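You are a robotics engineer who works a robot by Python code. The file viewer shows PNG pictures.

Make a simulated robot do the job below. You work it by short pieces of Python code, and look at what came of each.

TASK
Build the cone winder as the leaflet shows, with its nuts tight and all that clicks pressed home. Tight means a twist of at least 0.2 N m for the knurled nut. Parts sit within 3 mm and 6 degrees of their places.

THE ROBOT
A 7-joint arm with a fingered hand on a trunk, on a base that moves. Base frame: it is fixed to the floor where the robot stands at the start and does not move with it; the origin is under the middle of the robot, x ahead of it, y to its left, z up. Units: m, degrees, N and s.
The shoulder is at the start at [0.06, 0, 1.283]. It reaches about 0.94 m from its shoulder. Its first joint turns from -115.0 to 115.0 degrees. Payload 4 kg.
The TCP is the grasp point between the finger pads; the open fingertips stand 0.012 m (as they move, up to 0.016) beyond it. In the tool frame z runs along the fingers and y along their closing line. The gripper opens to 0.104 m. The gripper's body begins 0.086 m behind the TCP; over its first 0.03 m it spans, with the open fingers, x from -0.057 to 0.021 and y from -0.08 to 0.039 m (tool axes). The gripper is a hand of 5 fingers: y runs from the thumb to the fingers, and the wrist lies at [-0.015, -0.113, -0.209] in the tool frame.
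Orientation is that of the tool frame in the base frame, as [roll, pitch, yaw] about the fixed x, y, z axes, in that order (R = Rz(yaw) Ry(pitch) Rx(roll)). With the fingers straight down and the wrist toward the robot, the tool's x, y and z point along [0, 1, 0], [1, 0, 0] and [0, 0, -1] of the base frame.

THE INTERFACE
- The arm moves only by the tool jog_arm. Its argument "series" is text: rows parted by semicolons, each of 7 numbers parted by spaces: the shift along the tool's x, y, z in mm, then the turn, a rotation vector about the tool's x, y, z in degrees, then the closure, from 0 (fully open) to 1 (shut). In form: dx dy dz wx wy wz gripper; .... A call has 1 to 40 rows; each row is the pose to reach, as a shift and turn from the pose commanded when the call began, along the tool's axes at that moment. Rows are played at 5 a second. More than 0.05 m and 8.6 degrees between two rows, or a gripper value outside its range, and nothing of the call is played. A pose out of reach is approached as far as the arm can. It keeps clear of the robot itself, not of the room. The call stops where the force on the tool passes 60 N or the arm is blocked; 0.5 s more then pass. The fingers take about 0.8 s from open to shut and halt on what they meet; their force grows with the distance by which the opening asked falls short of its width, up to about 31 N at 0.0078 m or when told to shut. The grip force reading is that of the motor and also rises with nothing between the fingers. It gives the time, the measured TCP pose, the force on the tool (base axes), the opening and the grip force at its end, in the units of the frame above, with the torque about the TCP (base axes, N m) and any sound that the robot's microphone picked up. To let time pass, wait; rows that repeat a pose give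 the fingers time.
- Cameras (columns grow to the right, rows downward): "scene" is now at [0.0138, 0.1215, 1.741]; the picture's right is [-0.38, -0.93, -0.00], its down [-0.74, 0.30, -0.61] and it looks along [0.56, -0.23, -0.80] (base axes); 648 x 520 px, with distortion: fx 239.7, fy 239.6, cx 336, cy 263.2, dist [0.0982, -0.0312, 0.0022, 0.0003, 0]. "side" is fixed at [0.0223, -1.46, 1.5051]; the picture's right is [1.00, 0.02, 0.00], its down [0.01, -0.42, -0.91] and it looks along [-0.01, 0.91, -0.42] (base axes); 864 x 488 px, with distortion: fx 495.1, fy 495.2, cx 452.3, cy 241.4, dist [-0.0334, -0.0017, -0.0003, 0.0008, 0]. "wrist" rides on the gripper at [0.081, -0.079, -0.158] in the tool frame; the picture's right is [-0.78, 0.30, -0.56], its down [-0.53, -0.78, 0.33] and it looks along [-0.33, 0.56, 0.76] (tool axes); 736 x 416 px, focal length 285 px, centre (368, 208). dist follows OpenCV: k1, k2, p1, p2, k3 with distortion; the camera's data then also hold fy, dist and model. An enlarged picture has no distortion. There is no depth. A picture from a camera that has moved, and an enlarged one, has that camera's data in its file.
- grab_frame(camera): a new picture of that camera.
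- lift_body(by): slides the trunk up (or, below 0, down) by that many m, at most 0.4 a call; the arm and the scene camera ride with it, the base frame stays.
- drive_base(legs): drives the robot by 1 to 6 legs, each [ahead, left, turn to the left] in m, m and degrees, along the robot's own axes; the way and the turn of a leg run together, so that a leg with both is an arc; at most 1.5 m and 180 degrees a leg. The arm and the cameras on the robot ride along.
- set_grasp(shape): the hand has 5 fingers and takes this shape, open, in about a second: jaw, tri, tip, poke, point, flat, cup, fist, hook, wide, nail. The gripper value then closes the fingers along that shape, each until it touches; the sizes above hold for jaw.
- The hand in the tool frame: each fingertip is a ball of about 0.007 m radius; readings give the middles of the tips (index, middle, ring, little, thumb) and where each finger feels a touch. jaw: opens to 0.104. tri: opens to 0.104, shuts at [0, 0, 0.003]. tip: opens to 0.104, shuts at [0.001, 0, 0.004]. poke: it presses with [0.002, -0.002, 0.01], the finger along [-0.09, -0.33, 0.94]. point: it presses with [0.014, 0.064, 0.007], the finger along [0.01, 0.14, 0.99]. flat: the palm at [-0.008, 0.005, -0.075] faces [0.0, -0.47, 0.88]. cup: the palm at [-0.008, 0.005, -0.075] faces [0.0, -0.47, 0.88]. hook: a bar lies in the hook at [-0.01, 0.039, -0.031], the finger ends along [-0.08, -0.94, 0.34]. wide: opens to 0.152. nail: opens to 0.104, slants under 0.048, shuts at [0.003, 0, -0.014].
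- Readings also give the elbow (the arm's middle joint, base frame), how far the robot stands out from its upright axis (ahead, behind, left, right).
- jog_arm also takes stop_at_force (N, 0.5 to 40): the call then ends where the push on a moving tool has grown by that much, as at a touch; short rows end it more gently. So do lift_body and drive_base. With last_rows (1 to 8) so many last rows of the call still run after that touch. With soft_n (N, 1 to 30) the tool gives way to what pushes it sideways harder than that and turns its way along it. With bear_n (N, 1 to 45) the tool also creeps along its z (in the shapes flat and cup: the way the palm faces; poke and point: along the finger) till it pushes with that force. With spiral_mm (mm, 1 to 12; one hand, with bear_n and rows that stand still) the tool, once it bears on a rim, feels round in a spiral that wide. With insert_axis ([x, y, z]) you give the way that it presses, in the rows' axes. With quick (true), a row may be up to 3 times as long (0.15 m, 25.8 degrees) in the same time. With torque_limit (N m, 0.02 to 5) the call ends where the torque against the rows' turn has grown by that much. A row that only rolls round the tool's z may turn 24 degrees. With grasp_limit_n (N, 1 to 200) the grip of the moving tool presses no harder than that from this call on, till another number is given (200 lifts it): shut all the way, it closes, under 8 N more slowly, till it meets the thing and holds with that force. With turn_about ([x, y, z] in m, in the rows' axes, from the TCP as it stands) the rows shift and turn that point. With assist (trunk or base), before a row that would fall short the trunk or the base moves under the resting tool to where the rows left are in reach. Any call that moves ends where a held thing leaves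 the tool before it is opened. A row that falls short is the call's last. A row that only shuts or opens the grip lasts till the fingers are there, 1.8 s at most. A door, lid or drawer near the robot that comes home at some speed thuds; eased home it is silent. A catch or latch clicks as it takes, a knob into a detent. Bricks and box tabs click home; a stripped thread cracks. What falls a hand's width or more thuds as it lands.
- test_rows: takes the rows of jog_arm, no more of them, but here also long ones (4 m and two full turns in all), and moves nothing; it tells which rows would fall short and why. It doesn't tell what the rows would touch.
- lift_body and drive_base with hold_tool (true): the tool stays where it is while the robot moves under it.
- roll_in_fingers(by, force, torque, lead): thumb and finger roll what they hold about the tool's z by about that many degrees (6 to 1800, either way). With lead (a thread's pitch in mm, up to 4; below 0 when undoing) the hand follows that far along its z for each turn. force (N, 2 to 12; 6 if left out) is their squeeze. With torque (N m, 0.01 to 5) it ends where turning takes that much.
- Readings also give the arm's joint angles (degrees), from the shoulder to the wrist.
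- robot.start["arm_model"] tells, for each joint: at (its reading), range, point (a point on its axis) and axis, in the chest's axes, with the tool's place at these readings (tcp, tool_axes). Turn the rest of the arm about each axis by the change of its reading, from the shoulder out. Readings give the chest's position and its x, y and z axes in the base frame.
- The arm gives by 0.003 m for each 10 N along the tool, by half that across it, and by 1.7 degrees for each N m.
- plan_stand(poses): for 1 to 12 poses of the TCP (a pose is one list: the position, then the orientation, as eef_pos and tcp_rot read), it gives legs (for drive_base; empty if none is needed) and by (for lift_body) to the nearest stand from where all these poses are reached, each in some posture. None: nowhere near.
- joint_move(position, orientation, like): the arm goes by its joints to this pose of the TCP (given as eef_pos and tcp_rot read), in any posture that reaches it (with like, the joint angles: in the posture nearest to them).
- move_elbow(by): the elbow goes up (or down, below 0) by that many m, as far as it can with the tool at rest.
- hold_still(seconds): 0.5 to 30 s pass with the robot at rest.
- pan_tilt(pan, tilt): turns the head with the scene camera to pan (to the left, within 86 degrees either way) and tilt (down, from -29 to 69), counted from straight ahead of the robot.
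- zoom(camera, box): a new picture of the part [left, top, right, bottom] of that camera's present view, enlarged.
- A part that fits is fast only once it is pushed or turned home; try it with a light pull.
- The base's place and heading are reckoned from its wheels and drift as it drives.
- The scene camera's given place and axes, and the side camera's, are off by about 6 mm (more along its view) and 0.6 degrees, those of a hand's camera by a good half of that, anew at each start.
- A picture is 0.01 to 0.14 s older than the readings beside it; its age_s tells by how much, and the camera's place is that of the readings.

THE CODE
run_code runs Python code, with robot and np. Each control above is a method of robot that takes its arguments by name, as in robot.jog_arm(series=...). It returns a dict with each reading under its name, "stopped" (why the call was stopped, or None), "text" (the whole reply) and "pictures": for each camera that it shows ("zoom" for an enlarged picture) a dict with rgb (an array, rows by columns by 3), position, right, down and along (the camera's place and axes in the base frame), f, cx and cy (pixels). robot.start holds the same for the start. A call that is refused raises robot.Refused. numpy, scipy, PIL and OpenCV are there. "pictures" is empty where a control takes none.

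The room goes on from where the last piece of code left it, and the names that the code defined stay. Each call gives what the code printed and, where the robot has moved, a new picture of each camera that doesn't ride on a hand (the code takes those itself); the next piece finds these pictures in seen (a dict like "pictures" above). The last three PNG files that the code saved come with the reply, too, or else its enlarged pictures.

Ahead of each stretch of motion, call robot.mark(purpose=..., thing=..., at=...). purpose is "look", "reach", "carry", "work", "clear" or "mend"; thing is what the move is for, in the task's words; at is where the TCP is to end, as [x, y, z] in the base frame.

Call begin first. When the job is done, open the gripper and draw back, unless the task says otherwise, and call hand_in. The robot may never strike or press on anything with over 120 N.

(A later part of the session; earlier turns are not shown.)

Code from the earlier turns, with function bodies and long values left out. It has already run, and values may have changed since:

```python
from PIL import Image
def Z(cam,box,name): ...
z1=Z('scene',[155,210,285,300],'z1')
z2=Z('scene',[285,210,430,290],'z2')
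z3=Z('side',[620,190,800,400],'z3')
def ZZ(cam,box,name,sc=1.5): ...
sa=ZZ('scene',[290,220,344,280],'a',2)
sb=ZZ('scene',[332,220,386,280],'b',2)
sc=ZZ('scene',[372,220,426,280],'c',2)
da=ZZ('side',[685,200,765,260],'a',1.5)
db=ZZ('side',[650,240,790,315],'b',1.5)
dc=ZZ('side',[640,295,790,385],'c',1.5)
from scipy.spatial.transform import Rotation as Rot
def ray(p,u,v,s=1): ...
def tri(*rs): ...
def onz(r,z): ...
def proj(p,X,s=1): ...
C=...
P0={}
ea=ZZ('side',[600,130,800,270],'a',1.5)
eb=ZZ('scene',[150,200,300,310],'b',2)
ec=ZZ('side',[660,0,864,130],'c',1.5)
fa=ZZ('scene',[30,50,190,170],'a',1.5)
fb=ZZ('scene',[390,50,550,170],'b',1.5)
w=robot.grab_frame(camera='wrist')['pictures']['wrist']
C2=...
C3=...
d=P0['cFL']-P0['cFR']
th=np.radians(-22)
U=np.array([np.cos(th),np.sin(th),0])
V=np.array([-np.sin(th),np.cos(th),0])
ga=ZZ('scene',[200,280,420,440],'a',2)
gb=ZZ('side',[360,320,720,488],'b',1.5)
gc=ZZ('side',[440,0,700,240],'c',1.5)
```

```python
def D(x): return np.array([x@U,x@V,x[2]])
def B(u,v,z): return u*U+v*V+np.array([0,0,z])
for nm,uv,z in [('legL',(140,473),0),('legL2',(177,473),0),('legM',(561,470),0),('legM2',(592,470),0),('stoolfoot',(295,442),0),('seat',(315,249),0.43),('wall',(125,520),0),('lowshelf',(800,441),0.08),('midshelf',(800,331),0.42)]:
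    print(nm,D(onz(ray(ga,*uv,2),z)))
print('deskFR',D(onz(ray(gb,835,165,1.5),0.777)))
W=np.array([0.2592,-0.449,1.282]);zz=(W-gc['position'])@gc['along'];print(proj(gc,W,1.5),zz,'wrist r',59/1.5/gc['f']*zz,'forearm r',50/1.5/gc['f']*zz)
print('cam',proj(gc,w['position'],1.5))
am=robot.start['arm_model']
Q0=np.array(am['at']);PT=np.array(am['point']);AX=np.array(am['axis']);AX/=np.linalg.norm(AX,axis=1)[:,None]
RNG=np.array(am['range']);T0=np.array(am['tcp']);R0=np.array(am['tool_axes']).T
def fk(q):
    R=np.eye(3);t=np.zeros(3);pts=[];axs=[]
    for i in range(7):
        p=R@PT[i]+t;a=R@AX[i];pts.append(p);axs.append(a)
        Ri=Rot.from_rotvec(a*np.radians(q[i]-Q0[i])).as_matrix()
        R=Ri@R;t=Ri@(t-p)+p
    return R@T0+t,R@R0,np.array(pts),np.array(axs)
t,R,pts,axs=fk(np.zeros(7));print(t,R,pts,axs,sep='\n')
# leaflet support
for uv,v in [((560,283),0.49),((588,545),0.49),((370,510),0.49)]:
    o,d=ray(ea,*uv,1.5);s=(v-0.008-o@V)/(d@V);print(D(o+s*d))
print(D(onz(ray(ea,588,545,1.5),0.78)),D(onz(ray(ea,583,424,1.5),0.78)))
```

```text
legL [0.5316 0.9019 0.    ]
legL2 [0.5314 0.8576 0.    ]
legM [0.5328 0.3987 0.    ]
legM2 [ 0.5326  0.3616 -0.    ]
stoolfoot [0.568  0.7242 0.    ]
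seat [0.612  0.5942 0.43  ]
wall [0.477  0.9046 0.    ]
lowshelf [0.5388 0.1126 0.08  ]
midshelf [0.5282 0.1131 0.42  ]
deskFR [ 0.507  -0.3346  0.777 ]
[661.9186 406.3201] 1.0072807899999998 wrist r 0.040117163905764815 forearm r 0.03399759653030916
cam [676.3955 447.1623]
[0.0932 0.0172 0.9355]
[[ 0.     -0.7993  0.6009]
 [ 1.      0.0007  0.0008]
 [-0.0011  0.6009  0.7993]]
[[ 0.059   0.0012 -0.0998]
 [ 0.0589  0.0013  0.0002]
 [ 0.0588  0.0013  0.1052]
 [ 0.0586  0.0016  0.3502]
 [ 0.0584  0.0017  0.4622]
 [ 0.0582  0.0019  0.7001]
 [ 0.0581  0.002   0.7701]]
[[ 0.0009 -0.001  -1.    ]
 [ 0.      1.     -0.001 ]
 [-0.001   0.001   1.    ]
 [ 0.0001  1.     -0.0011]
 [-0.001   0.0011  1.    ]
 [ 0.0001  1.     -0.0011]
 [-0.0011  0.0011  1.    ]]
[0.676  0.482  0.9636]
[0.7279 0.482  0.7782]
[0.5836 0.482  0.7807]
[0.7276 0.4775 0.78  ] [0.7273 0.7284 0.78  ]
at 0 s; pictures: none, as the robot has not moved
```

```python
def Rdesk(psi):
    # tool axes in desk frame (u,v,z); psi = direction of tool y from u
    a=np.radians(psi);y=np.array([np.cos(a),np.sin(a),0]);z=np.array([0,0,-1.]);return np.c_[np.cross(y,z),y,z]
WOFF=np.array([-0.015,-0.113,-0.209]);CAM=np.array([0.081,-0.079,-0.158])
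LB=np.array([0.554,0.779]);LT=np.array([0.704,1.043])
def dleaf(p):
    p=np.atleast_2d(p);q=p[:,[0,2]];e=LT-LB
    s=np.clip((q-LB)@e/(e@e),0,1);d2=np.sum((q-LB-s[:,None]*e)**2,1)
    dv=np.maximum(0,np.maximum(0.405-p[:,1],p[:,1]-0.829))
    return np.sqrt(d2+dv**2)
def dshelf(p):
    p=np.atleast_2d(p)
    return np.hypot(np.maximum(0,0.75-p[:,0]),np.maximum(0,1.405-p[:,2]))
def elbow(S,W,sw=0):
    d=W-S;L=np.linalg.norm(d)
    if L>0.699: return None
    n=d/L;up=np.array([0,0,1.])-n*n[2];up/=np.linalg.norm(up);sd=np.cross(n,up)
    return S+d/2+np.sqrt(0.35**2-L*L/4)*(up*np.cos(np.radians(sw))+sd*np.sin(np.radians(sw)))
def clear(S,T,R,sw=0,E=None):
    W=T+R@WOFF
    if E is None: E=elbow(S,W,sw)
    L=np.linalg.norm(W-S)
    if E is None: return L,np.nan,np.nan,np.nan
    s=np.linspace(0,1,60)[:,None]
    fa=W+s*(E-W);hd=W+s*(R@np.array([0,0.6,0.8])*0.11)
    j6=np.degrees(np.arccos((W-E)@(R@np.array([0,0.6,0.8]))/0.35))
    return L,min(dleaf(fa).min(),dleaf(hd).min())-0.04,dshelf(fa).min()-0.05,dleaf(T+R@CAM)[0]
tg={'aR':(0.869,0.484,0.80),'aB':(0.869,0.591,0.80),'sL':(0.869,0.631,0.81),'ts':(0.802,0.671,0.80),'h1':(0.797,0.611,0.82),'h2':(0.797,0.549,0.82)}
for v0,zs in [(0.2,1.28),(0.25,1.28),(0.3,1.28),(0.3,1.34),(0.38,1.34),(0.45,1.38)]:
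    S=np.array([0.294,v0,zs]);print('stand',v0,zs)
    for k,T in tg.items():
        print('  ',k,' | '.join('%d: L%.3f c%.3f cam%.3f'%((psi,)+tuple(np.array(clear(S,np.array(T),Rdesk(psi)))[[0,1,3]])) for psi in (45,60,75,90,105)))
```

```text
stand 0.2 1.28
   aR 45: L0.605 c0.029 cam0.087 | 60: L0.623 c0.051 cam0.090 | 75: L0.645 c0.068 cam0.100 | 90: L0.671 c0.075 cam0.115 | 105: L0.699 c0.060 cam0.136
   aB 45: L0.648 c0.014 cam0.087 | 60: L0.661 c0.026 cam0.090 | 75: L0.682 c0.030 cam0.100 | 90: L0.706 cnan camnan | 105: L0.733 cnan camnan
   sL 45: L0.663 c0.014 cam0.082 | 60: L0.676 c0.024 cam0.085 | 75: L0.695 c0.020 cam0.095 | 90: L0.719 cnan camnan | 105: L0.746 cnan camnan
   ts 45: L0.641 c-0.035 cam0.029 | 60: L0.650 c-0.017 cam0.032 | 75: L0.667 c-0.001 cam0.041 | 90: L0.689 c0.004 cam0.057 | 105: L0.715 cnan camnan
   h1 45: L0.595 c-0.026 cam0.015 | 60: L0.606 c-0.005 cam0.018 | 75: L0.625 c0.016 cam0.027 | 90: L0.648 c0.032 cam0.043 | 105: L0.675 c0.039 cam0.063
   h2 45: L0.564 c-0.024 cam0.015 | 60: L0.577 c-0.002 cam0.018 | 75: L0.598 c0.020 cam0.027 | 90: L0.622 c0.039 cam0.043 | 105: L0.649 c0.051 cam0.063
stand 0.25 1.28
   aR 45: L0.591 c0.030 cam0.087 | 60: L0.610 c0.051 cam0.090 | 75: L0.634 c0.068 cam0.100 | 90: L0.660 c0.075 cam0.115 | 105: L0.688 c0.068 cam0.136
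   aB 45: L0.626 c0.019 cam0.087 | 60: L0.641 c0.033 cam0.090 | 75: L0.663 c0.042 cam0.100 | 90: L0.688 c0.037 cam0.115 | 105: L0.715 cnan camnan
   sL 45: L0.639 c0.021 cam0.082 | 60: L0.653 c0.034 cam0.085 | 75: L0.674 c0.042 cam0.095 | 90: L0.699 c0.022 cam0.110 | 105: L0.726 cnan camnan
   ts 45: L0.612 c-0.031 cam0.029 | 60: L0.624 c-0.012 cam0.032 | 75: L0.642 c0.006 cam0.041 | 90: L0.665 c0.019 cam0.057 | 105: L0.691 c0.016 cam0.077
   h1 45: L0.569 c-0.024 cam0.015 | 60: L0.583 c-0.003 cam0.018 | 75: L0.602 c0.019 cam0.027 | 90: L0.627 c0.038 cam0.043 | 105: L0.654 c0.049 cam0.063
   h2 45: L0.543 c-0.023 cam0.015 | 60: L0.558 c-0.001 cam0.018 | 75: L0.580 c0.022 cam0.027 | 90: L0.605 c0.042 cam0.043 | 105: L0.632 c0.057 cam0.063
stand 0.3 1.28
   aR 45: L0.581 c0.031 cam0.087 | 60: L0.602 c0.051 cam0.090 | 75: L0.626 c0.067 cam0.100 | 90: L0.653 c0.075 cam0.115 | 105: L0.680 c0.069 cam0.136
   aB 45: L0.608 c0.023 cam0.087 | 60: L0.625 c0.038 cam0.090 | 75: L0.647 c0.050 cam0.100 | 90: L0.673 c0.052 cam0.115 | 105: L0.701 cnan camnan
   sL 45: L0.618 c0.026 cam0.082 | 60: L0.634 c0.041 cam0.085 | 75: L0.655 c0.052 cam0.095 | 90: L0.681 c0.051 cam0.110 | 105: L0.708 cnan camnan
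   ts 45: L0.587 c-0.028 cam0.029 | 60: L0.600 c-0.008 cam0.032 | 75: L0.619 c0.011 cam0.041 | 90: L0.643 c0.027 cam0.057 | 105: L0.670 c0.034 cam0.077
   h1 45: L0.547 c-0.023 cam0.015 | 60: L0.563 c-0.001 cam0.018 | 75: L0.584 c0.022 cam0.027 | 90: L0.609 c0.041 cam0.043 | 105: L0.636 c0.056 cam0.063
   h2 45: L0.526 c-0.022 cam0.015 | 60: L0.543 c0.001 cam0.018 | 75: L0.566 c0.024 cam0.027 | 90: L0.591 c0.045 cam0.043 | 105: L0.619 c0.060 cam0.063
stand 0.3 1.34
   aR 45: L0.612 c0.031 cam0.087 | 60: L0.631 c0.051 cam0.090 | 75: L0.655 c0.065 cam0.100 | 90: L0.680 c0.069 cam0.115 | 105: L0.706 cnan camnan
   aB 45: L0.637 c0.023 cam0.087 | 60: L0.653 c0.037 cam0.090 | 75: L0.675 c0.045 cam0.100 | 90: L0.700 cnan camnan | 105: L0.726 cnan camnan
   sL 45: L0.645 c0.025 cam0.082 | 60: L0.661 c0.039 cam0.085 | 75: L0.681 c0.046 cam0.095 | 90: L0.706 cnan camnan | 105: L0.733 cnan camnan
   ts 45: L0.617 c-0.028 cam0.029 | 60: L0.629 c-0.009 cam0.032 | 75: L0.648 c0.010 cam0.041 | 90: L0.671 c0.024 cam0.057 | 105: L0.696 c0.019 cam0.077
   h1 45: L0.577 c-0.023 cam0.015 | 60: L0.592 c-0.000 cam0.018 | 75: L0.612 c0.022 cam0.027 | 90: L0.636 c0.042 cam0.043 | 105: L0.662 c0.054 cam0.063
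   h2 45: L0.557 c-0.021 cam0.015 | 60: L0.573 c0.001 cam0.018 | 75: L0.595 c0.024 cam0.027 | 90: L0.619 c0.045 cam0.043 | 105: L0.645 c0.060 cam0.063
stand 0.38 1.34
   aR 45: L0.605 c0.032 cam0.087 | 60: L0.626 c0.050 cam0.090 | 75: L0.651 c0.063 cam0.100 | 90: L0.677 c0.066 cam0.115 | 105: L0.702 cnan camnan
   aB 45: L0.616 c0.028 cam0.087 | 60: L0.635 c0.043 cam0.090 | 75: L0.658 c0.054 cam0.100 | 90: L0.684 c0.055 cam0.115 | 105: L0.710 cnan camnan
   sL 45: L0.620 c0.031 cam0.082 | 60: L0.638 c0.047 cam0.085 | 75: L0.660 c0.058 cam0.095 | 90: L0.686 c0.058 cam0.110 | 105: L0.712 cnan camnan
   ts 45: L0.585 c-0.025 cam0.029 | 60: L0.600 c-0.004 cam0.032 | 75: L0.620 c0.017 cam0.041 | 90: L0.644 c0.034 cam0.057 | 105: L0.670 c0.043 cam0.077
   h1 45: L0.552 c-0.021 cam0.015 | 60: L0.569 c0.001 cam0.018 | 75: L0.591 c0.025 cam0.027 | 90: L0.616 c0.046 cam0.043 | 105: L0.641 c0.061 cam0.063
   h2 45: L0.539 c-0.021 cam0.015 | 60: L0.558 c0.002 cam0.018 | 75: L0.582 c0.026 cam0.027 | 90: L0.607 c0.048 cam0.043 | 105: L0.632 c0.064 cam0.063
stand 0.45 1.38
   aR 45: L0.630 c0.029 cam0.087 | 60: L0.652 c0.044 cam0.090 | 75: L0.677 c0.053 cam0.100 | 90: L0.701 cnan camnan | 105: L0.725 cnan camnan
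   aB 45: L0.629 c0.029 cam0.087 | 60: L0.649 c0.043 cam0.090 | 75: L0.673 c0.052 cam0.100 | 90: L0.698 c0.041 cam0.115 | 105: L0.722 cnan camnan
   sL 45: L0.628 c0.033 cam0.082 | 60: L0.647 c0.048 cam0.085 | 75: L0.670 c0.059 cam0.095 | 90: L0.695 c0.053 cam0.110 | 105: L0.720 cnan camnan
   ts 45: L0.589 c-0.023 cam0.029 | 60: L0.606 c-0.002 cam0.032 | 75: L0.627 c0.019 cam0.041 | 90: L0.650 c0.036 cam0.057 | 105: L0.675 c0.045 cam0.077
   h1 45: L0.562 c-0.021 cam0.015 | 60: L0.581 c0.002 cam0.018 | 75: L0.603 c0.026 cam0.027 | 90: L0.628 c0.047 cam0.043 | 105: L0.652 c0.062 cam0.063
   h2 45: L0.558 c-0.020 cam0.015 | 60: L0.578 c0.003 cam0.018 | 75: L0.601 c0.026 cam0.027 | 90: L0.626 c0.047 cam0.043 | 105: L0.650 c0.063 cam0.063
at 0 s; pictures: none, as the robot has not moved
```

```python
wa=ZZ('wrist',[170,0,370,113],'a',2)
wb=ZZ('wrist',[215,95,435,265],'b',2)
for p in (wa,wb): print({k:v for k,v in p.items() if k!='rgb'}, p['rgb'].shape)
wc=ZZ('wrist',[300,150,460,390],'c',2)
r=robot.zoom(camera='wrist',box=[300,150,460,390]);print({k:v for k,v in r.items() if k!='pictures'})
```

```text
{'position': array([ 0.2957, -0.3534,  1.2302]), 'right': array([ 0.2966, -0.7765,  0.5559]), 'down': array([-0.7779, -0.5341, -0.331 ]), 'along': array([ 0.5539, -0.3343, -0.7626]), 'f': 1047.2, 'cx': 728.6, 'cy': 765.4, 'age_s': 0.028} (416, 736, 3)
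{'position': array([ 0.2957, -0.3534,  1.2302]), 'right': array([ 0.2966, -0.7765,  0.5559]), 'down': array([-0.7779, -0.5341, -0.331 ]), 'along': array([ 0.5539, -0.3343, -0.7626]), 'f': 696.3, 'cx': 473.2, 'cy': 276.5, 'age_s': 0.028} (416, 736, 3)
{'stopped': None, 'text': '1.73 times; it has an f, cx and cy of its own', '1.73 times; it has an f, cx and cy of its own': ''}
at 0 s; pictures: a.png, b.png, c.png
```

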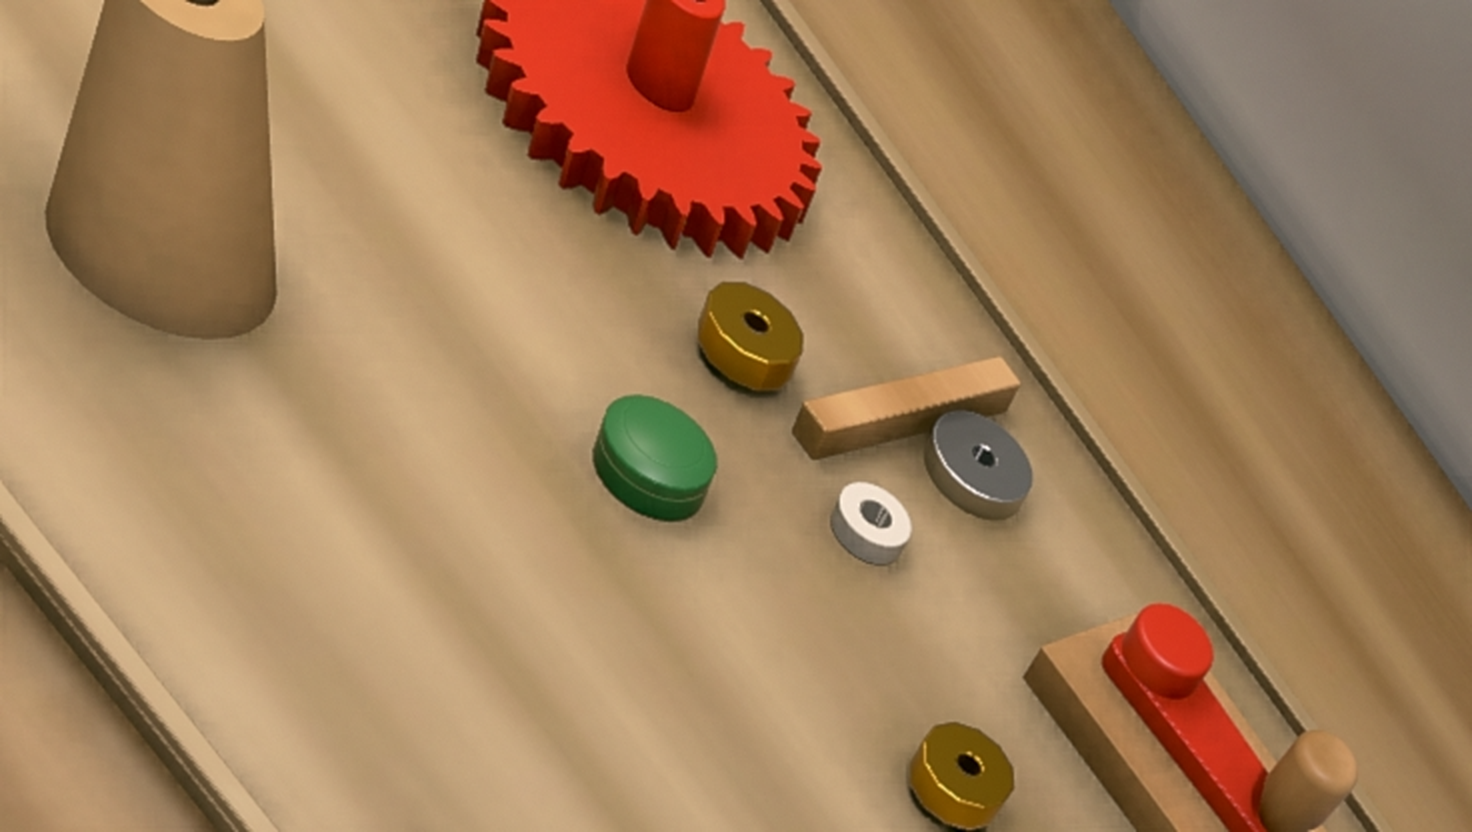

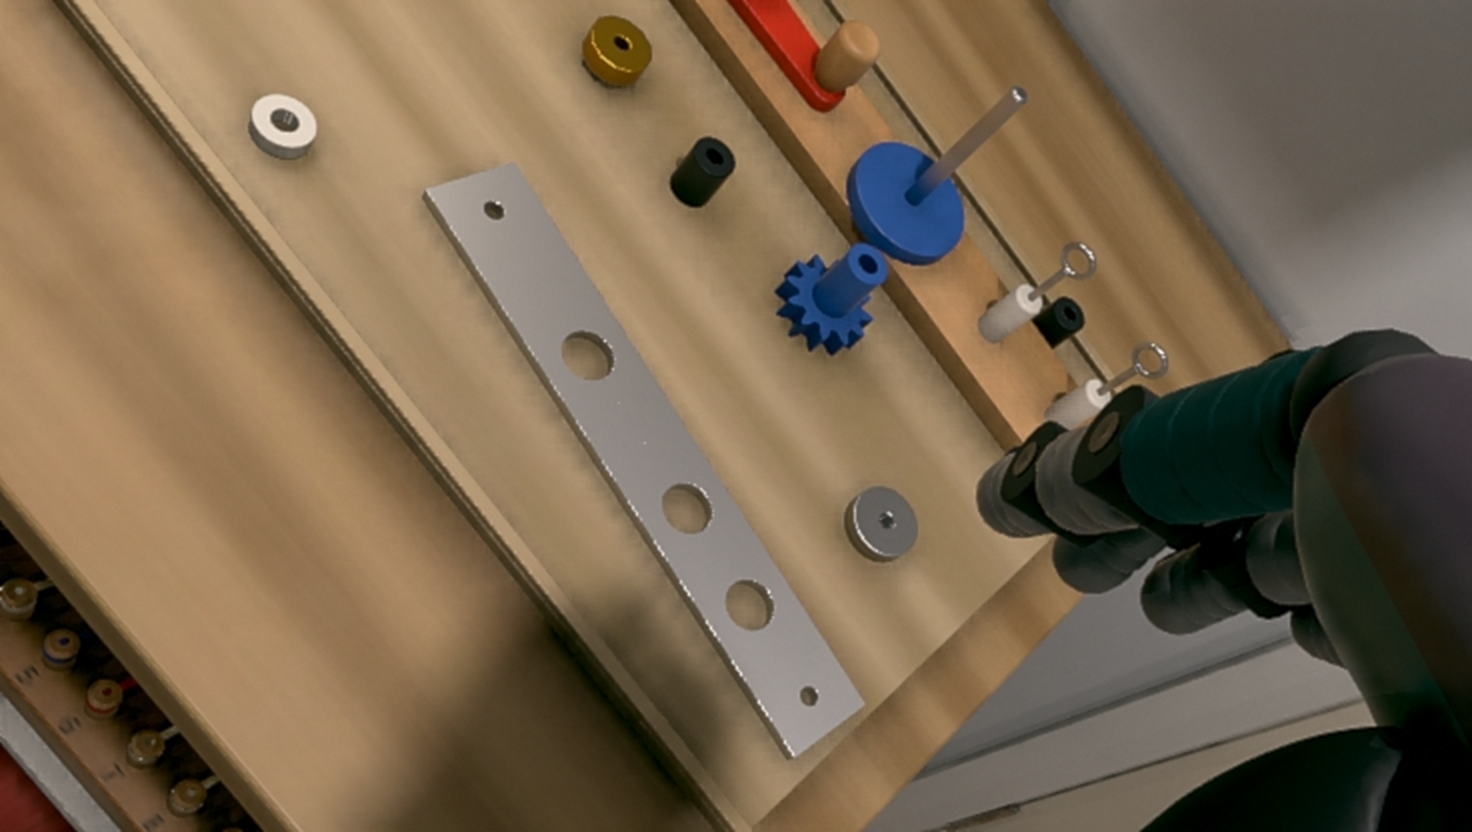

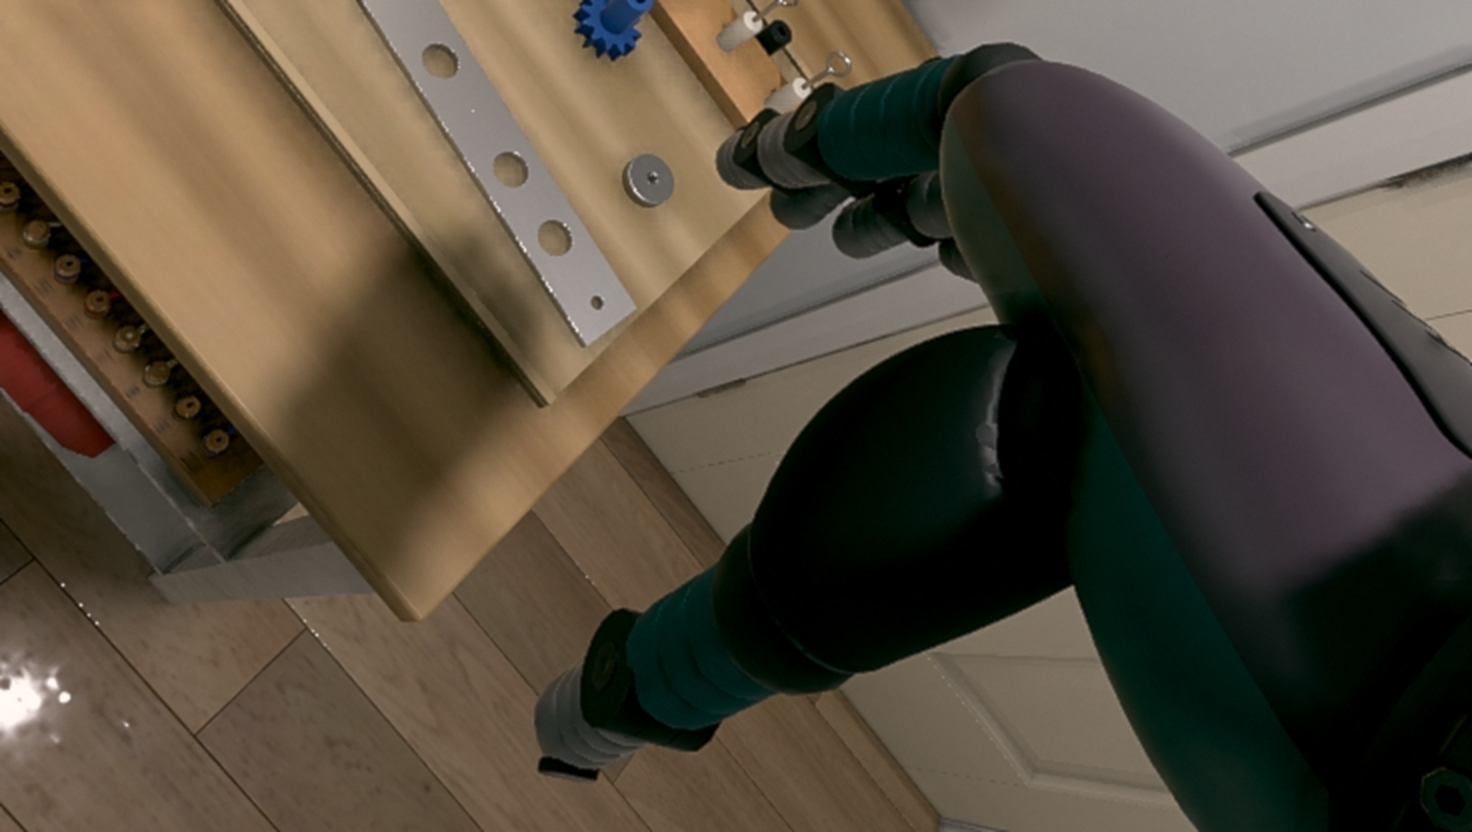

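```python
open('lib.py','w').write('''
import numpy as np, cv2
from PIL import Image, ImageDraw
from scipy.spatial.transform import Rotation as Rot
from scipy.optimize import least_squares
from scipy.ndimage import map_coordinates, gaussian_filter
from scipy.sparse import lil_matrix
''')
exec(open('lib.py').read())
RD=np.c_[U,V,[0,0,1.]]   # desk->start frame
def Rz(a): return np.array([[np.cos(a),-np.sin(a),0],[np.sin(a),np.cos(a),0],[0,0,1.]])
CAL={'scene':np.zeros(6),'side':np.zeros(6),'wrist':np.zeros(6)}
ST={0:np.zeros(3)}   # stand corrections in desk frame: du,dv,dyaw about pivot
PIV=np.array([0.8,0.3,0.]);stand=0
def tag(p,cam,st=None):
    p['cam']=cam;p['st']=stand if st is None else st;return p
def o2w(x,s):   # odometry frame -> desk world
    return Rz(s[2])@(RD.T@np.asarray(x)-PIV)+PIV+np.array([s[0],s[1],0])
def w2o(x,s):
    return RD@(Rz(-s[2])@(np.asarray(x)-PIV-np.array([s[0],s[1],0]))+PIV)
def campose(p,cal=None,st=None,dp=None):
    cal=CAL if cal is None else cal; st=ST if st is None else st
    R=np.c_[p['right'],p['down'],p['along']];u_,_,vt=np.linalg.svd(R);R=u_@vt
    c=cal[p['cam']]
    if dp is None: dp=p.get('dp')
    if dp is not None: c=c+dp
    o=p['position']+R@c[:3];R=R@Rot.from_rotvec(c[3:]).as_matrix()
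    s=np.zeros(3) if p['cam']=='side' else st[p['st']]
    return o2w(o,s),Rz(s[2])@RD.T@R
def PJ(p,X,pose=None):
    o,R=campose(p) if pose is None else pose
    d=(np.asarray(X)-o)@R
    return np.stack([p['cx']+p['f']*d[...,0]/d[...,2],p['cy']+p['f']*d[...,1]/d[...,2]],-1)
def RAY(p,u,v,s=1):
    o,R=campose(p);d=R@np.array([((u+.5)/s-p['cx'])/p['f'],((v+.5)/s-p['cy'])/p['f'],1]);return o,d/np.linalg.norm(d)
for p in (sa,sb,sc,eb,fa,fb,ga,z1,z2): tag(p,'scene',0)
for p in (da,db,dc,ea,ec,gb,gc,z3): tag(p,'side',0)
for p in (wa,wb,wc,w): tag(p,'wrist',0)
OBS=[]  # (pic,name,uv,sigma px)
def ob(p,name,u,v,s,sig=0.6): OBS.append((p,name,np.array([(u+.5)/s,(v+.5)/s]),sig))
for k,(a,b) in C.items():
    sg=1.5 if k in('trayFR','baseBR','baseFR','rackFR','rackBR','rackFL','spindle','g1','g2') else 0.6
    ob(a[0],k,a[1],a[2],2,sg);ob(b[0],k,b[1],b[2],1.5,sg)
for k,(a,b) in C2.items(): ob(a[0],k,a[1],a[2],2,1.2);ob(b[0],k,b[1],b[2],1.5,1.2)
for k,uv in {'nut2':(756,321),'disc1':(985,455),'w2':(875,514),'nut3':(969,764),'rackFL':(1044,648)}.items(): ob(wa,k,*uv,2,1.5 if k=='rackFL' else .6)
for k,uv in {'w3':(285,120),'sp1':(714,157),'blue':(868,264),'disc2':(886,520),'brA':(494,209),'br1':(588,355),'br2':(687,508),'br3':(750,605),'brB':(809,696),'spindle':(1018,95),'g1':(1078,261),'g2':(1150,361),'sp2':(1068,313)}.items(): ob(wb,k,*uv,2,.6)
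ob(dc,'sp2',1107,452,1.5)
X={k:RD.T@P0[k] for k in set(o[1] for o in OBS) if k in P0};X['sp2']=np.array([0.9,-0.2,0.809])
LEV=[['w1','w2','w3'],['nut1','nut2','nut3'],['disc1','disc2'],['brA','br1','br2','br3','brB'],['sp1','sp2'],['g1','g2'],['leafTL','leafTR'],['rackFR','rackBR','rackFL']]
ZP={}   # known heights name:(z,sig)
def BA(verbose=True):
    names=sorted(set(o[1] for o in OBS));ix={n:i for i,n in enumerate(names)}
    cams=['scene','side','wrist'];sts=[s for s in ST if s!=0]
    keys={}
    for o in OBS:
        if o[0]['cam']=='wrist': keys.setdefault(tuple(o[0]['position'])+tuple(o[0]['along']),len(keys))
    grp={}
    for o in OBS: grp.setdefault(id(o[0]),[]).append(o)
    n0=18+3*len(sts);n1=n0+6*len(keys)
    x0=np.r_[np.concatenate([CAL[c] for c in cams]),np.concatenate([ST[s] for s in sts]+[np.zeros(0)]),np.zeros(6*len(keys)),np.concatenate([X[n] for n in names])]
    pri=np.r_[np.tile([.005,.005,.008,.008,.008,.008],2),[.003,.003,.004,.005,.005,.005],np.tile([.02,.02,.02],len(sts)),np.tile([POSN]*3+[ROTN]*3,len(keys))]
    def un(x):
        return {c:x[6*i:6*i+6] for i,c in enumerate(cams)},{0:np.zeros(3),**{s:x[18+3*i:21+3*i] for i,s in enumerate(sts)}},x[n0:n1].reshape(-1,6),x[n1:].reshape(-1,3)
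    def res(x,split=False):
        cal,st,dp,XX=un(x);r=[];lab=[]
        for g in grp.values():
            p=g[0][0];d=dp[keys[tuple(p['position'])+tuple(p['along'])]] if p['cam']=='wrist' else np.zeros(6)
            e=(PJ(p,XX[[ix[o[1]] for o in g]],campose(p,cal,st,d))-np.array([o[2] for o in g]))/np.array([o[3] for o in g])[:,None]
            r.append(e.ravel());lab+=[(p['cam'],o[1]) for o in g]
        if split: return lab,np.concatenate(r).reshape(-1,2)
        r.append(x[:n1]/pri)
        for L in LEV:
            L=[n for n in L if n in ix]
            if len(L)>1: z=XX[[ix[n] for n in L],2];r.append((z-z.mean())/0.0002)
        for n,(z,sg) in ZP.items():
            if n in ix: r.append([(XX[ix[n],2]-z)/sg])
        return np.concatenate(r)
    s=least_squares(res,x0,x_scale=0.001,loss='soft_l1',f_scale=2.5,max_nfev=25)
    cal,st,dp,XX=un(s.x)
    CAL.update(cal);ST.update(st)
    for n in names: X[n]=XX[ix[n]].copy()
    if verbose:
        lab,e=res(s.x,True);print('rms',np.sqrt((e**2).mean()),'bad',[(l,np.round(v,1)) for l,v in zip(lab,e) if np.abs(v).max()>2.5])
        sd=np.sqrt(np.diag(np.linalg.pinv(s.jac.T@s.jac)))
        for i,c in enumerate(cams): print(c,np.round(cal[c][:3]*1e3,2),np.round(np.degrees(cal[c][3:]),3),'sd',np.round(sd[6*i:6*i+3]*1e3,2),np.round(np.degrees(sd[6*i+3:6*i+6]),3))
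        for k in sts: print('stand',k,st[k])
        print('dp mm',np.round(np.abs(dp[:,:3]).max()*1e3,2),'deg',np.round(np.degrees(np.abs(dp[:,3:]).max()),3))
POSN=0.0002;ROTN=0.0008
BA()
for k in sorted(X): print(k.ljust(8),X[k])
print('desk edge',onz(RAY(gb,835,165,1.5),X['trayFR'][2]),onz(RAY(eb,1296,886,2),X['trayFR'][2]),onz(RAY(wc,412,618,2),X['trayFR'][2]))
print('legs',onz(RAY(ga,561,470,2),0),onz(RAY(wc,165,601,2),0))
```

```text
rms 0.34062462996859855 bad []
scene [ 1.01  2.5  -1.72] [-0.211  0.02   0.051] sd [4.08 3.79 4.98] [0.137 0.192 0.154]
side [ 5.07 -0.89  0.12] [ 0.107  0.075 -0.066] sd [4.32 3.58 6.92] [0.089 0.188 0.122]
wrist [-8.71 -4.53 -0.94] [-0.094 -0.17  -0.598] sd [3.84 2.89 3.19] [0.179 0.185 0.162]
dp mm 0.12 deg 0.008
baseBR   [0.9243 0.3999 0.7921]
baseFR   [0.7739 0.399  0.7932]
blue     [ 0.7946 -0.1552  0.827 ]
br1      [ 0.6884 -0.1244  0.7908]
br2      [ 0.6817 -0.1902  0.7909]
br3      [ 0.6772 -0.2321  0.7908]
brA      [ 0.6949 -0.0626  0.7908]
brB      [ 0.673  -0.272   0.7908]
cone     [0.6938 0.1576 0.8554]
deskBL   [1.0705 0.8994 0.7755]
disc1    [0.8666 0.056  0.7931]
disc2    [ 0.75   -0.2402  0.7931]
footBR   [0.7458 0.4075 0.78  ]
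g1       [ 0.8578 -0.2041  0.8613]
g2       [ 0.8575 -0.2544  0.8613]
leafBR   [0.5544 0.4059 0.7794]
leafTL   [0.7032 0.8302 1.0422]
leafTR   [0.7058 0.4063 1.0422]
nut1     [0.884  0.3037 0.7992]
nut2     [0.8198 0.104  0.7992]
nut3     [ 0.7852 -0.0268  0.7992]
rackBR   [ 0.8824 -0.2791  0.7983]
rackFL   [ 0.8338 -0.0037  0.7983]
rackFR   [ 0.8329 -0.2786  0.7983]
red      [0.8469 0.1775 0.8271]
sp1      [ 0.7799 -0.086   0.809 ]
sp2      [ 0.8956 -0.2198  0.8089]
spindle  [ 0.8572 -0.1389  0.8863]
studR    [0.8693 0.42   0.8371]
studRb   [0.8706 0.4228 0.7933]
trayFR   [ 0.6178 -0.2943  0.7772]
w1       [0.8893 0.2523 0.7934]
w2       [0.8182 0.0481 0.7933]
w3       [ 0.6489 -0.007   0.7932]
yellow   [0.6617 0.2778 0.8055]
desk edge [ 0.5131 -0.3271  0.7772] [0.5101 0.278  0.7772] [ 0.5112 -0.3207  0.7772]
legs [ 0.5217  0.396  -0.    ] [ 0.5259 -0.3123  0.    ]
at 0 s; pictures: none, as the robot has not moved
```

```python
last=robot.start
def show(r):
    global last
    last=r
    ks=['stopped','clock','eef_pos','tcp_rot','contact_force','torque','opening','gripper_force','joint angles','elbow']
    print({k:r.get(k) for k in ks})
    extra={k:v for k,v in r.items() if k not in ks+['text','pictures','shape','trunk travel left (down, up)','stands out','chest axes','head pan, tilt']}
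    print(extra)
def arcleg(du,dv,dth_deg,heading_deg):
    d=RD@np.array([du,dv,0]);d=Rz(-np.radians(heading_deg))@d;t=np.radians(dth_deg)
    M=np.eye(2) if abs(t)<1e-6 else np.array([[np.sin(t),-(1-np.cos(t))],[1-np.cos(t),np.sin(t)]])/t
    a=np.linalg.solve(M,d[:2]);return [float(a[0]),float(a[1]),float(dth_deg)]
cur=RD.T@np.array([-0.0021,0.0013,0])
leg=arcleg(0.226-cur[0],0.27-cur[1],-22,0);print(leg)
robot.mark(purpose='reach',thing='white washer',at=[float(a) for a in RD@np.array([0.60,-0.165,1.07])])
r=robot.drive_base(legs=[leg]);show(r);print(r['text'])
```

```text
[0.27737645977645486, 0.22240483353741394, -22.0]
{'stopped': None, 'clock': 2.7, 'eef_pos': [0.496, -0.3798, 1.0711], 'tcp_rot': [-179.9, -0.1, 68.5], 'contact_force': [0.3, 0.0, 0.3], 'torque': [-0.01, 0.01, 0.0], 'opening': 0.1035, 'gripper_force': 0.0, 'joint angles': [60.2, 45.0, -8.2, 90.8, 61.3, 45.7, -110.6], 'elbow': [0.4023, -0.1041, 1.532]}
{'fingertips': [[0.0059, 0.0578, 0.0031], [-0.011, 0.059, 0.0044], [-0.0278, 0.0585, 0.0], [-0.0428, 0.0576, -0.0189], [0.0002, -0.0588, 0.0016]], 'robot x, y, heading': [0.3084, 0.162, -21.6], 'chest position': [0.3091, 0.1596, 1.282]}
clock: 2.7
eef_pos: [0.496, -0.3798, 1.0711]
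tcp_rot: [-179.9, -0.1, 68.5]
contact_force: [0.3, 0.0, 0.3]
torque: [-0.01, 0.01, 0.0]
opening: 0.1035
gripper_force: 0.0
shape: jaw
fingertips: [[0.0059, 0.0578, 0.0031], [-0.011, 0.059, 0.0044], [-0.0278, 0.0585, 0.0], [-0.0428, 0.0576, -0.0189], [0.0002, -0.0588, 0.0016]]
joint angles: [60.2, 45.0, -8.2, 90.8, 61.3, 45.7, -110.6]
elbow: [0.4023, -0.1041, 1.532]
trunk travel left (down, up): [-0.863, 0.127]
robot x, y, heading: [0.3084, 0.162, -21.6]
stands out: [0.45, 0.276, 0.276, 0.507]
chest position: [0.3091, 0.1596, 1.282]
chest axes: [[0.9301, -0.3672, -0.001], [0.3672, 0.9301, 0.0009], [0.0006, -0.0012, 1.0]]
head pan, tilt: [-22.3, 52.6]
at 3 s; pictures: scene, side
```

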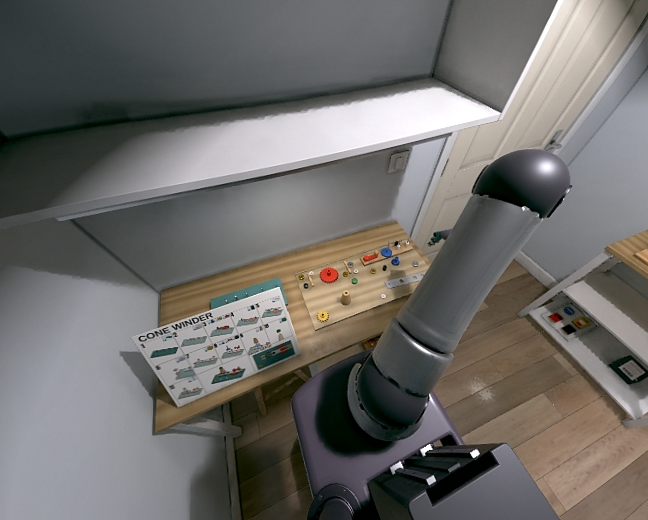

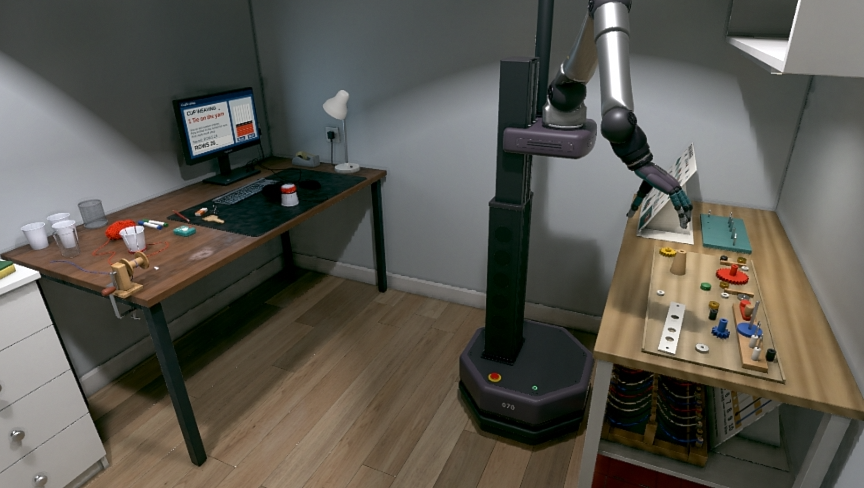

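```python
stand=1;ST[1]=np.zeros(3)
print(RD.T@np.array(last['chest position']))
r=robot.set_grasp(shape='nail');show(r)
def zoom(cam,box):
    p=robot.zoom(camera=cam,box=[float(b) for b in box])['pictures']['zoom'];tag(p,cam)
    p['tcp']=np.array(last['eef_pos']);p['rot']=np.array(last['tcp_rot']);return p
def save(p,name,s=2,draw=None):
    im=Image.fromarray(p['rgb']);im=im.resize((int(im.width*s),int(im.height*s)),Image.LANCZOS)
    if draw:
        d=ImageDraw.Draw(im)
        for it in draw:
            pts,col=it[:2]
            for q in np.atleast_2d(pts):
                x,y=q[0]*s-.5,q[1]*s-.5
                if len(it)>2: d.line([x-4,y,x+4,y],fill=col);d.line([x,y-4,x,y+4],fill=col);d.text((x+5,y+3),it[2],fill=col)
                else: d.ellipse([x-.8,y-.8,x+.8,y+.8],fill=col)
    im.save(name+'.png')
def marks(p,names=None): return [(PJ(p,X[k]),(255,0,255),k) for k in (names or X)]
s1=zoom('scene',[290,245,400,335]);save(s1,'a',2,marks(s1))
w1p=zoom('wrist',[130,0,500,208]);save(w1p,'b',2,marks(w1p))
h=zoom('side',[590,130,720,230]);save(h,'c',1.5)
```

```text
[0.2268 0.2638 1.282 ]
{'stopped': None, 'clock': 3.6, 'eef_pos': [0.4959, -0.3797, 1.0712], 'tcp_rot': [-179.9, -0.2, 68.4], 'contact_force': [0.0, 0.5, 0.3], 'torque': [0.0, 0.0, 0.01], 'opening': 0.1029, 'gripper_force': 0.0, 'joint angles': [60.2, 45.0, -8.2, 90.9, 61.3, 45.7, -110.7], 'elbow': [0.4023, -0.1041, 1.532]}
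{'fingertips': [[0.0009, 0.0581, 0.0023], [-0.0087, -0.003, -0.0464], [-0.0252, -0.0069, -0.0492], [-0.0377, -0.0092, -0.0561], [0.0002, -0.0588, 0.0016]], 'robot x, y, heading': [0.3087, 0.1621, -21.6], 'chest position': [0.3091, 0.1597, 1.282]}
at 4 s; pictures: scene, side, a.png, b.png, c.png
```

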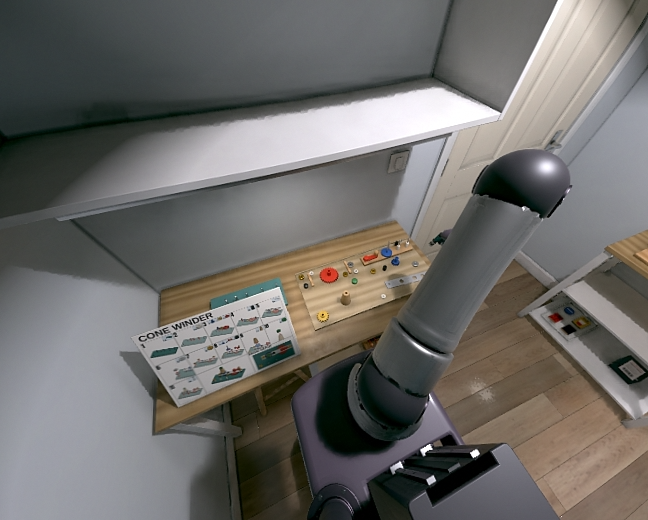

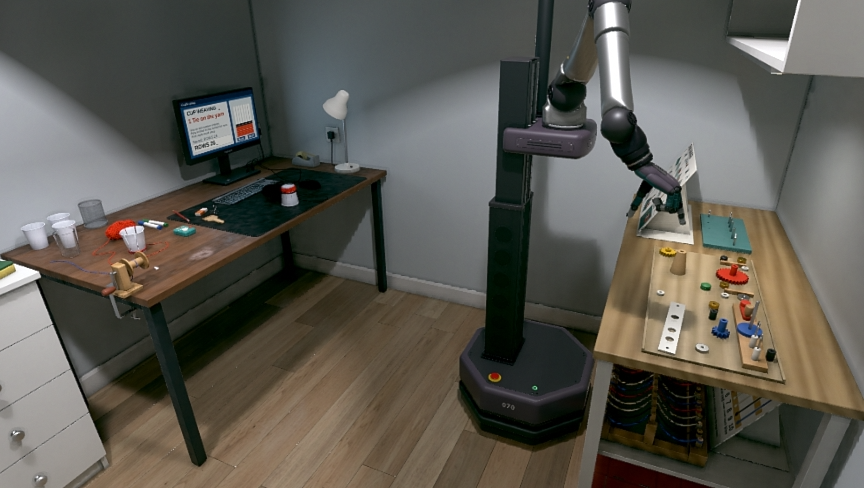

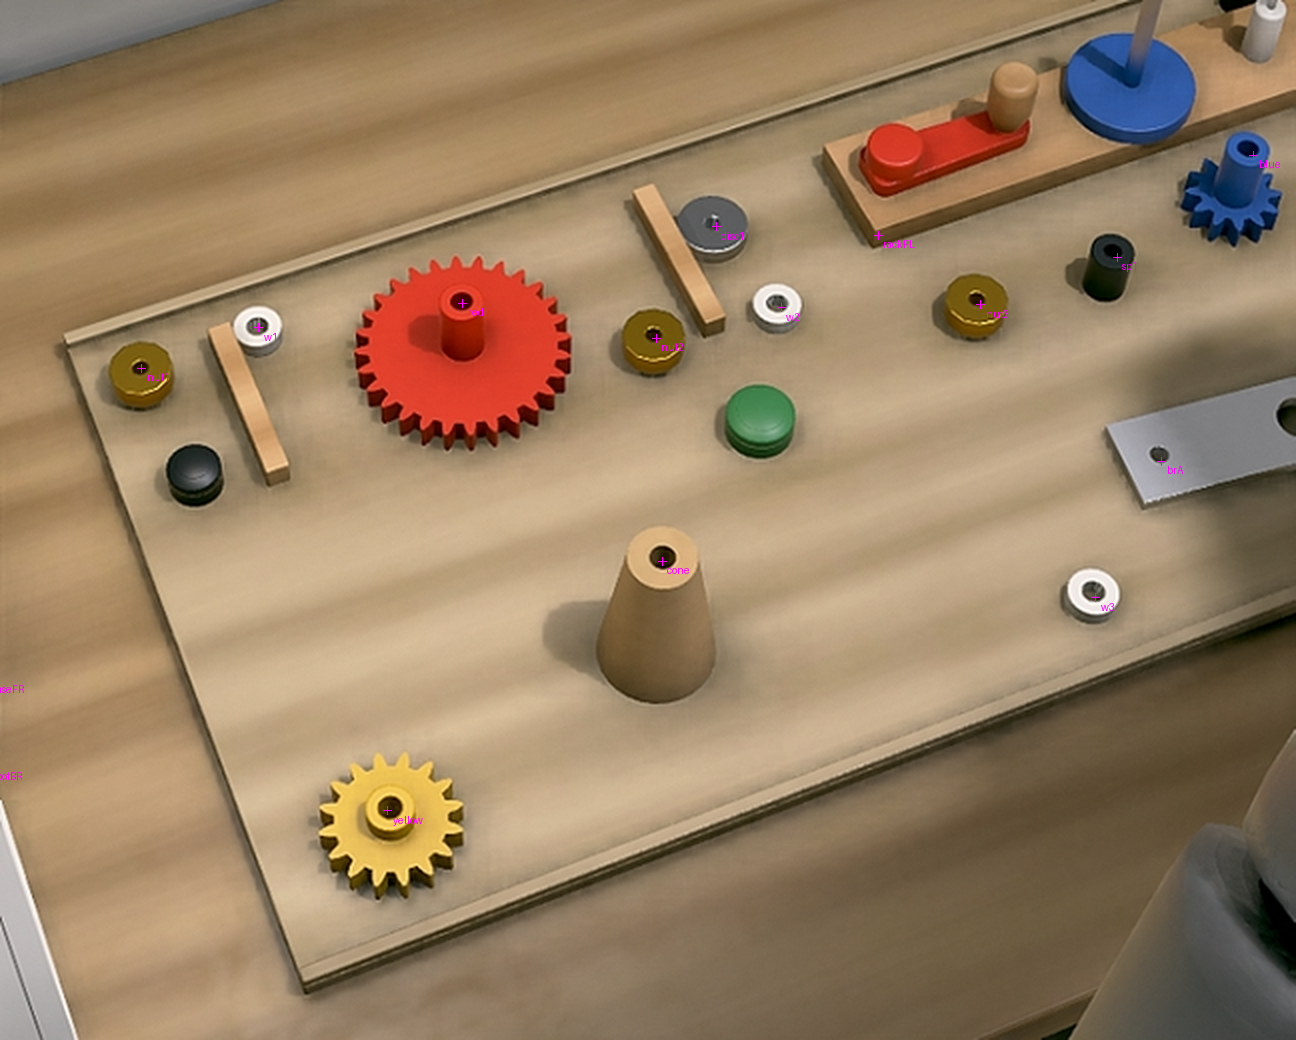

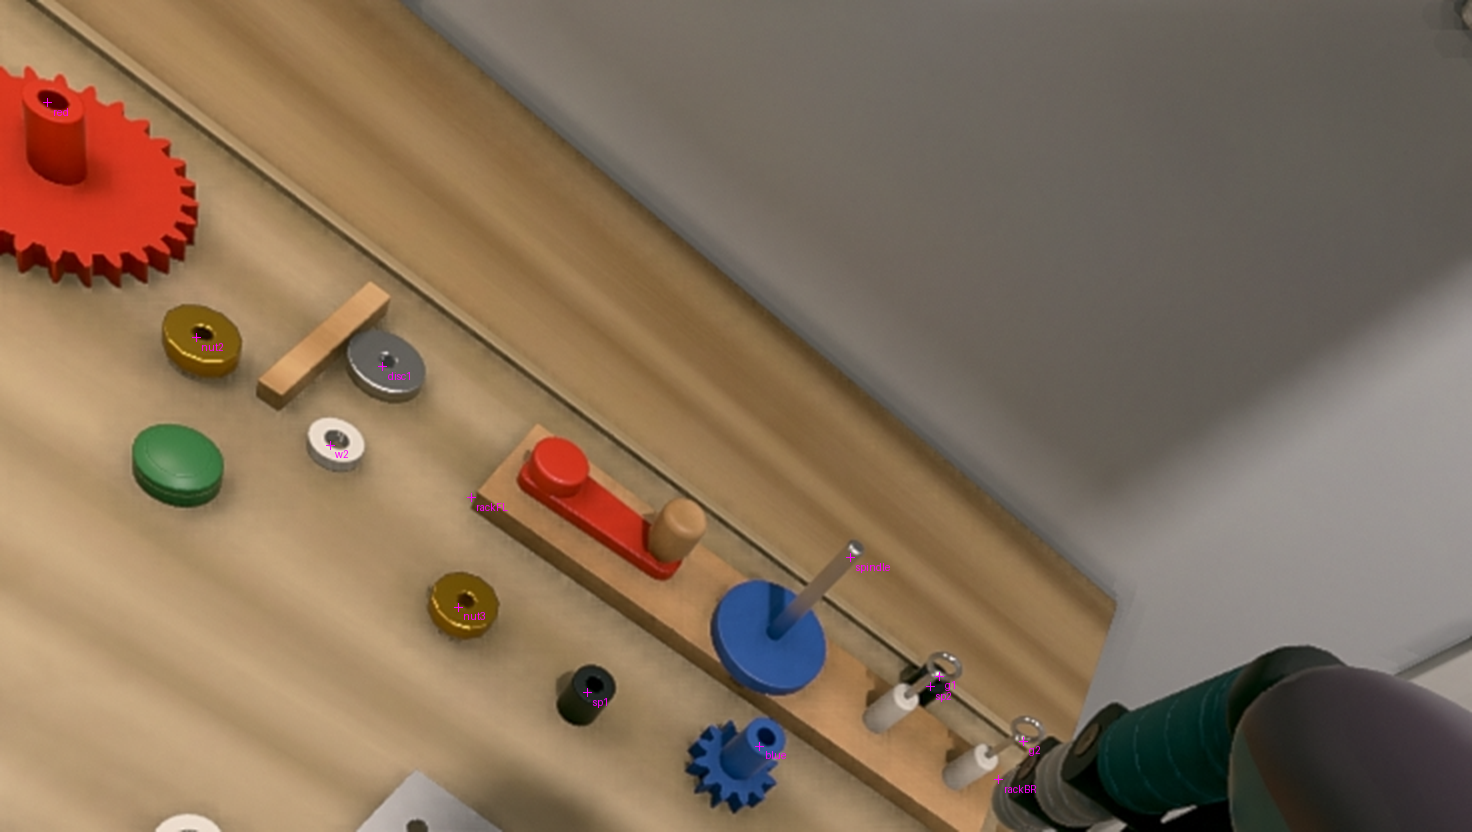

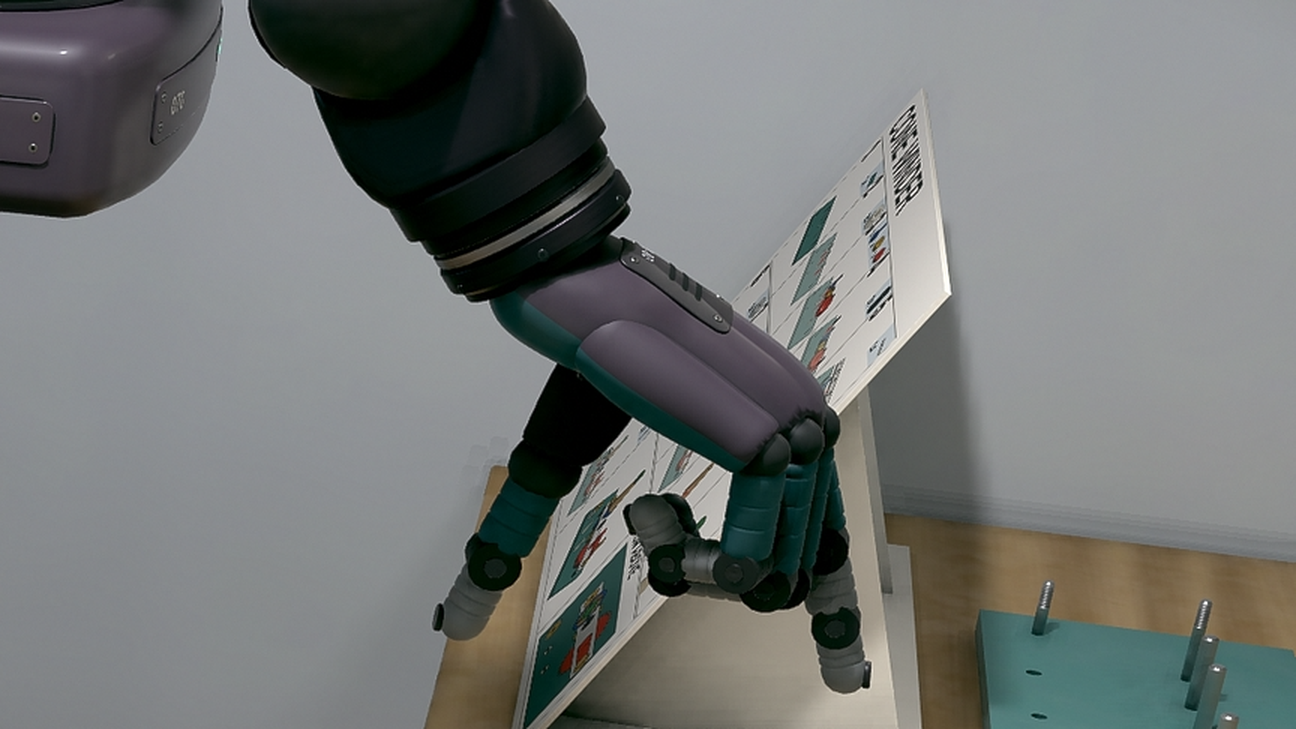

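```python
for k,uv in {'nut1':(140,368),'w1':(257,326),'red':(461,301),'nut2':(653,335),'disc1':(713,222),'w2':(776,302),'nut3':(976,299),'sp1':(1113,250),'blue':(1247,148),'brA':(1159,454),'w3':(1093,591),'cone':(662,557),'yellow':(390,807)}.items(): ob(s1,k,*uv,2)
for k,uv in {'red':(53,100),'nut2':(203,333),'disc1':(387,359),'w2':(337,440),'nut3':(466,600),'sp1':(594,684),'blue':(766,737),'spindle':(855,548),'g1':(944,666),'g2':(1028,730)}.items(): ob(w1p,k,*uv,2)
BA()
def toolpose(r=None,st=None):
    r=last if r is None else r;s=ST[stand if st is None else st]
    return o2w(r['eef_pos'],s),Rz(s[2])@RD.T@Rot.from_euler('xyz',r['tcp_rot'],degrees=True).as_matrix()
T,R=toolpose();print(T,R)
def intool(p,u,v,s,x):
    T,R=toolpose();o,d=RAY(p,u,v,s);o=R.T@(o-T);d=R.T@d;return o+d*(x-o[0])/d[0]
for nm,uv,x in [('idx tip',(843,672),.001),('idx DIP',(836,628),.003),('idx PIP',(830,550),.005),('th tip',(462,618),0),('thIP',(493,566),0),('thMCP',(545,465),0),('lit PIP',(735,572),-.044),('lit DIP',(667,565),-.04),('lit tip',(655,515),-.038),('ring PIP',(768,592),-.028),('mid PIP',(790,590),-.01),('lit MCP',(768,455),-.046),('idx MCP',(822,425),0.008)]:
    print(nm,intool(h,*uv,1.5,x))
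```

```text
rms 0.355156896400363 bad []
scene [ 4.68 -2.03  1.72] [-0.269  0.346  0.235] sd [3.84 3.26 4.9 ] [0.114 0.162 0.147]
side [ 0.93 -0.   -5.38] [0.124 0.231 0.129] sd [3.92 3.41 6.91] [0.078 0.17  0.115]
wrist [-2.42 -0.81 -1.06] [-0.451 -0.051 -0.442] sd [2.73 2.47 3.12] [0.163 0.152 0.15 ]
stand 1 [ 0.0025 -0.0012 -0.0078]
dp mm 0.08 deg 0.043
[ 0.6009 -0.1659  1.0712] [[ 0.0008  1.     -0.0017]
 [ 1.     -0.0008  0.0035]
 [ 0.0035 -0.0017 -1.    ]]
idx tip [0.001  0.0564 0.0051]
idx DIP [ 0.003   0.0519 -0.0087]
idx PIP [ 0.005   0.0456 -0.0337]
th tip [ 0.     -0.0603  0.0042]
thIP [ 0.     -0.0534 -0.0153]
thMCP [ 0.     -0.0429 -0.0519]
lit PIP [-0.044   0.0173 -0.0396]
lit DIP [-0.04   -0.0021 -0.0376]
lit tip [-0.038  -0.0082 -0.0526]
ring PIP [-0.028   0.0285 -0.0288]
mid PIP [-0.01    0.0356 -0.024 ]
lit MCP [-0.046   0.02   -0.0787]
idx MCP [ 0.008   0.0361 -0.0734]
at 4 s; pictures: none, as the robot has not moved
```

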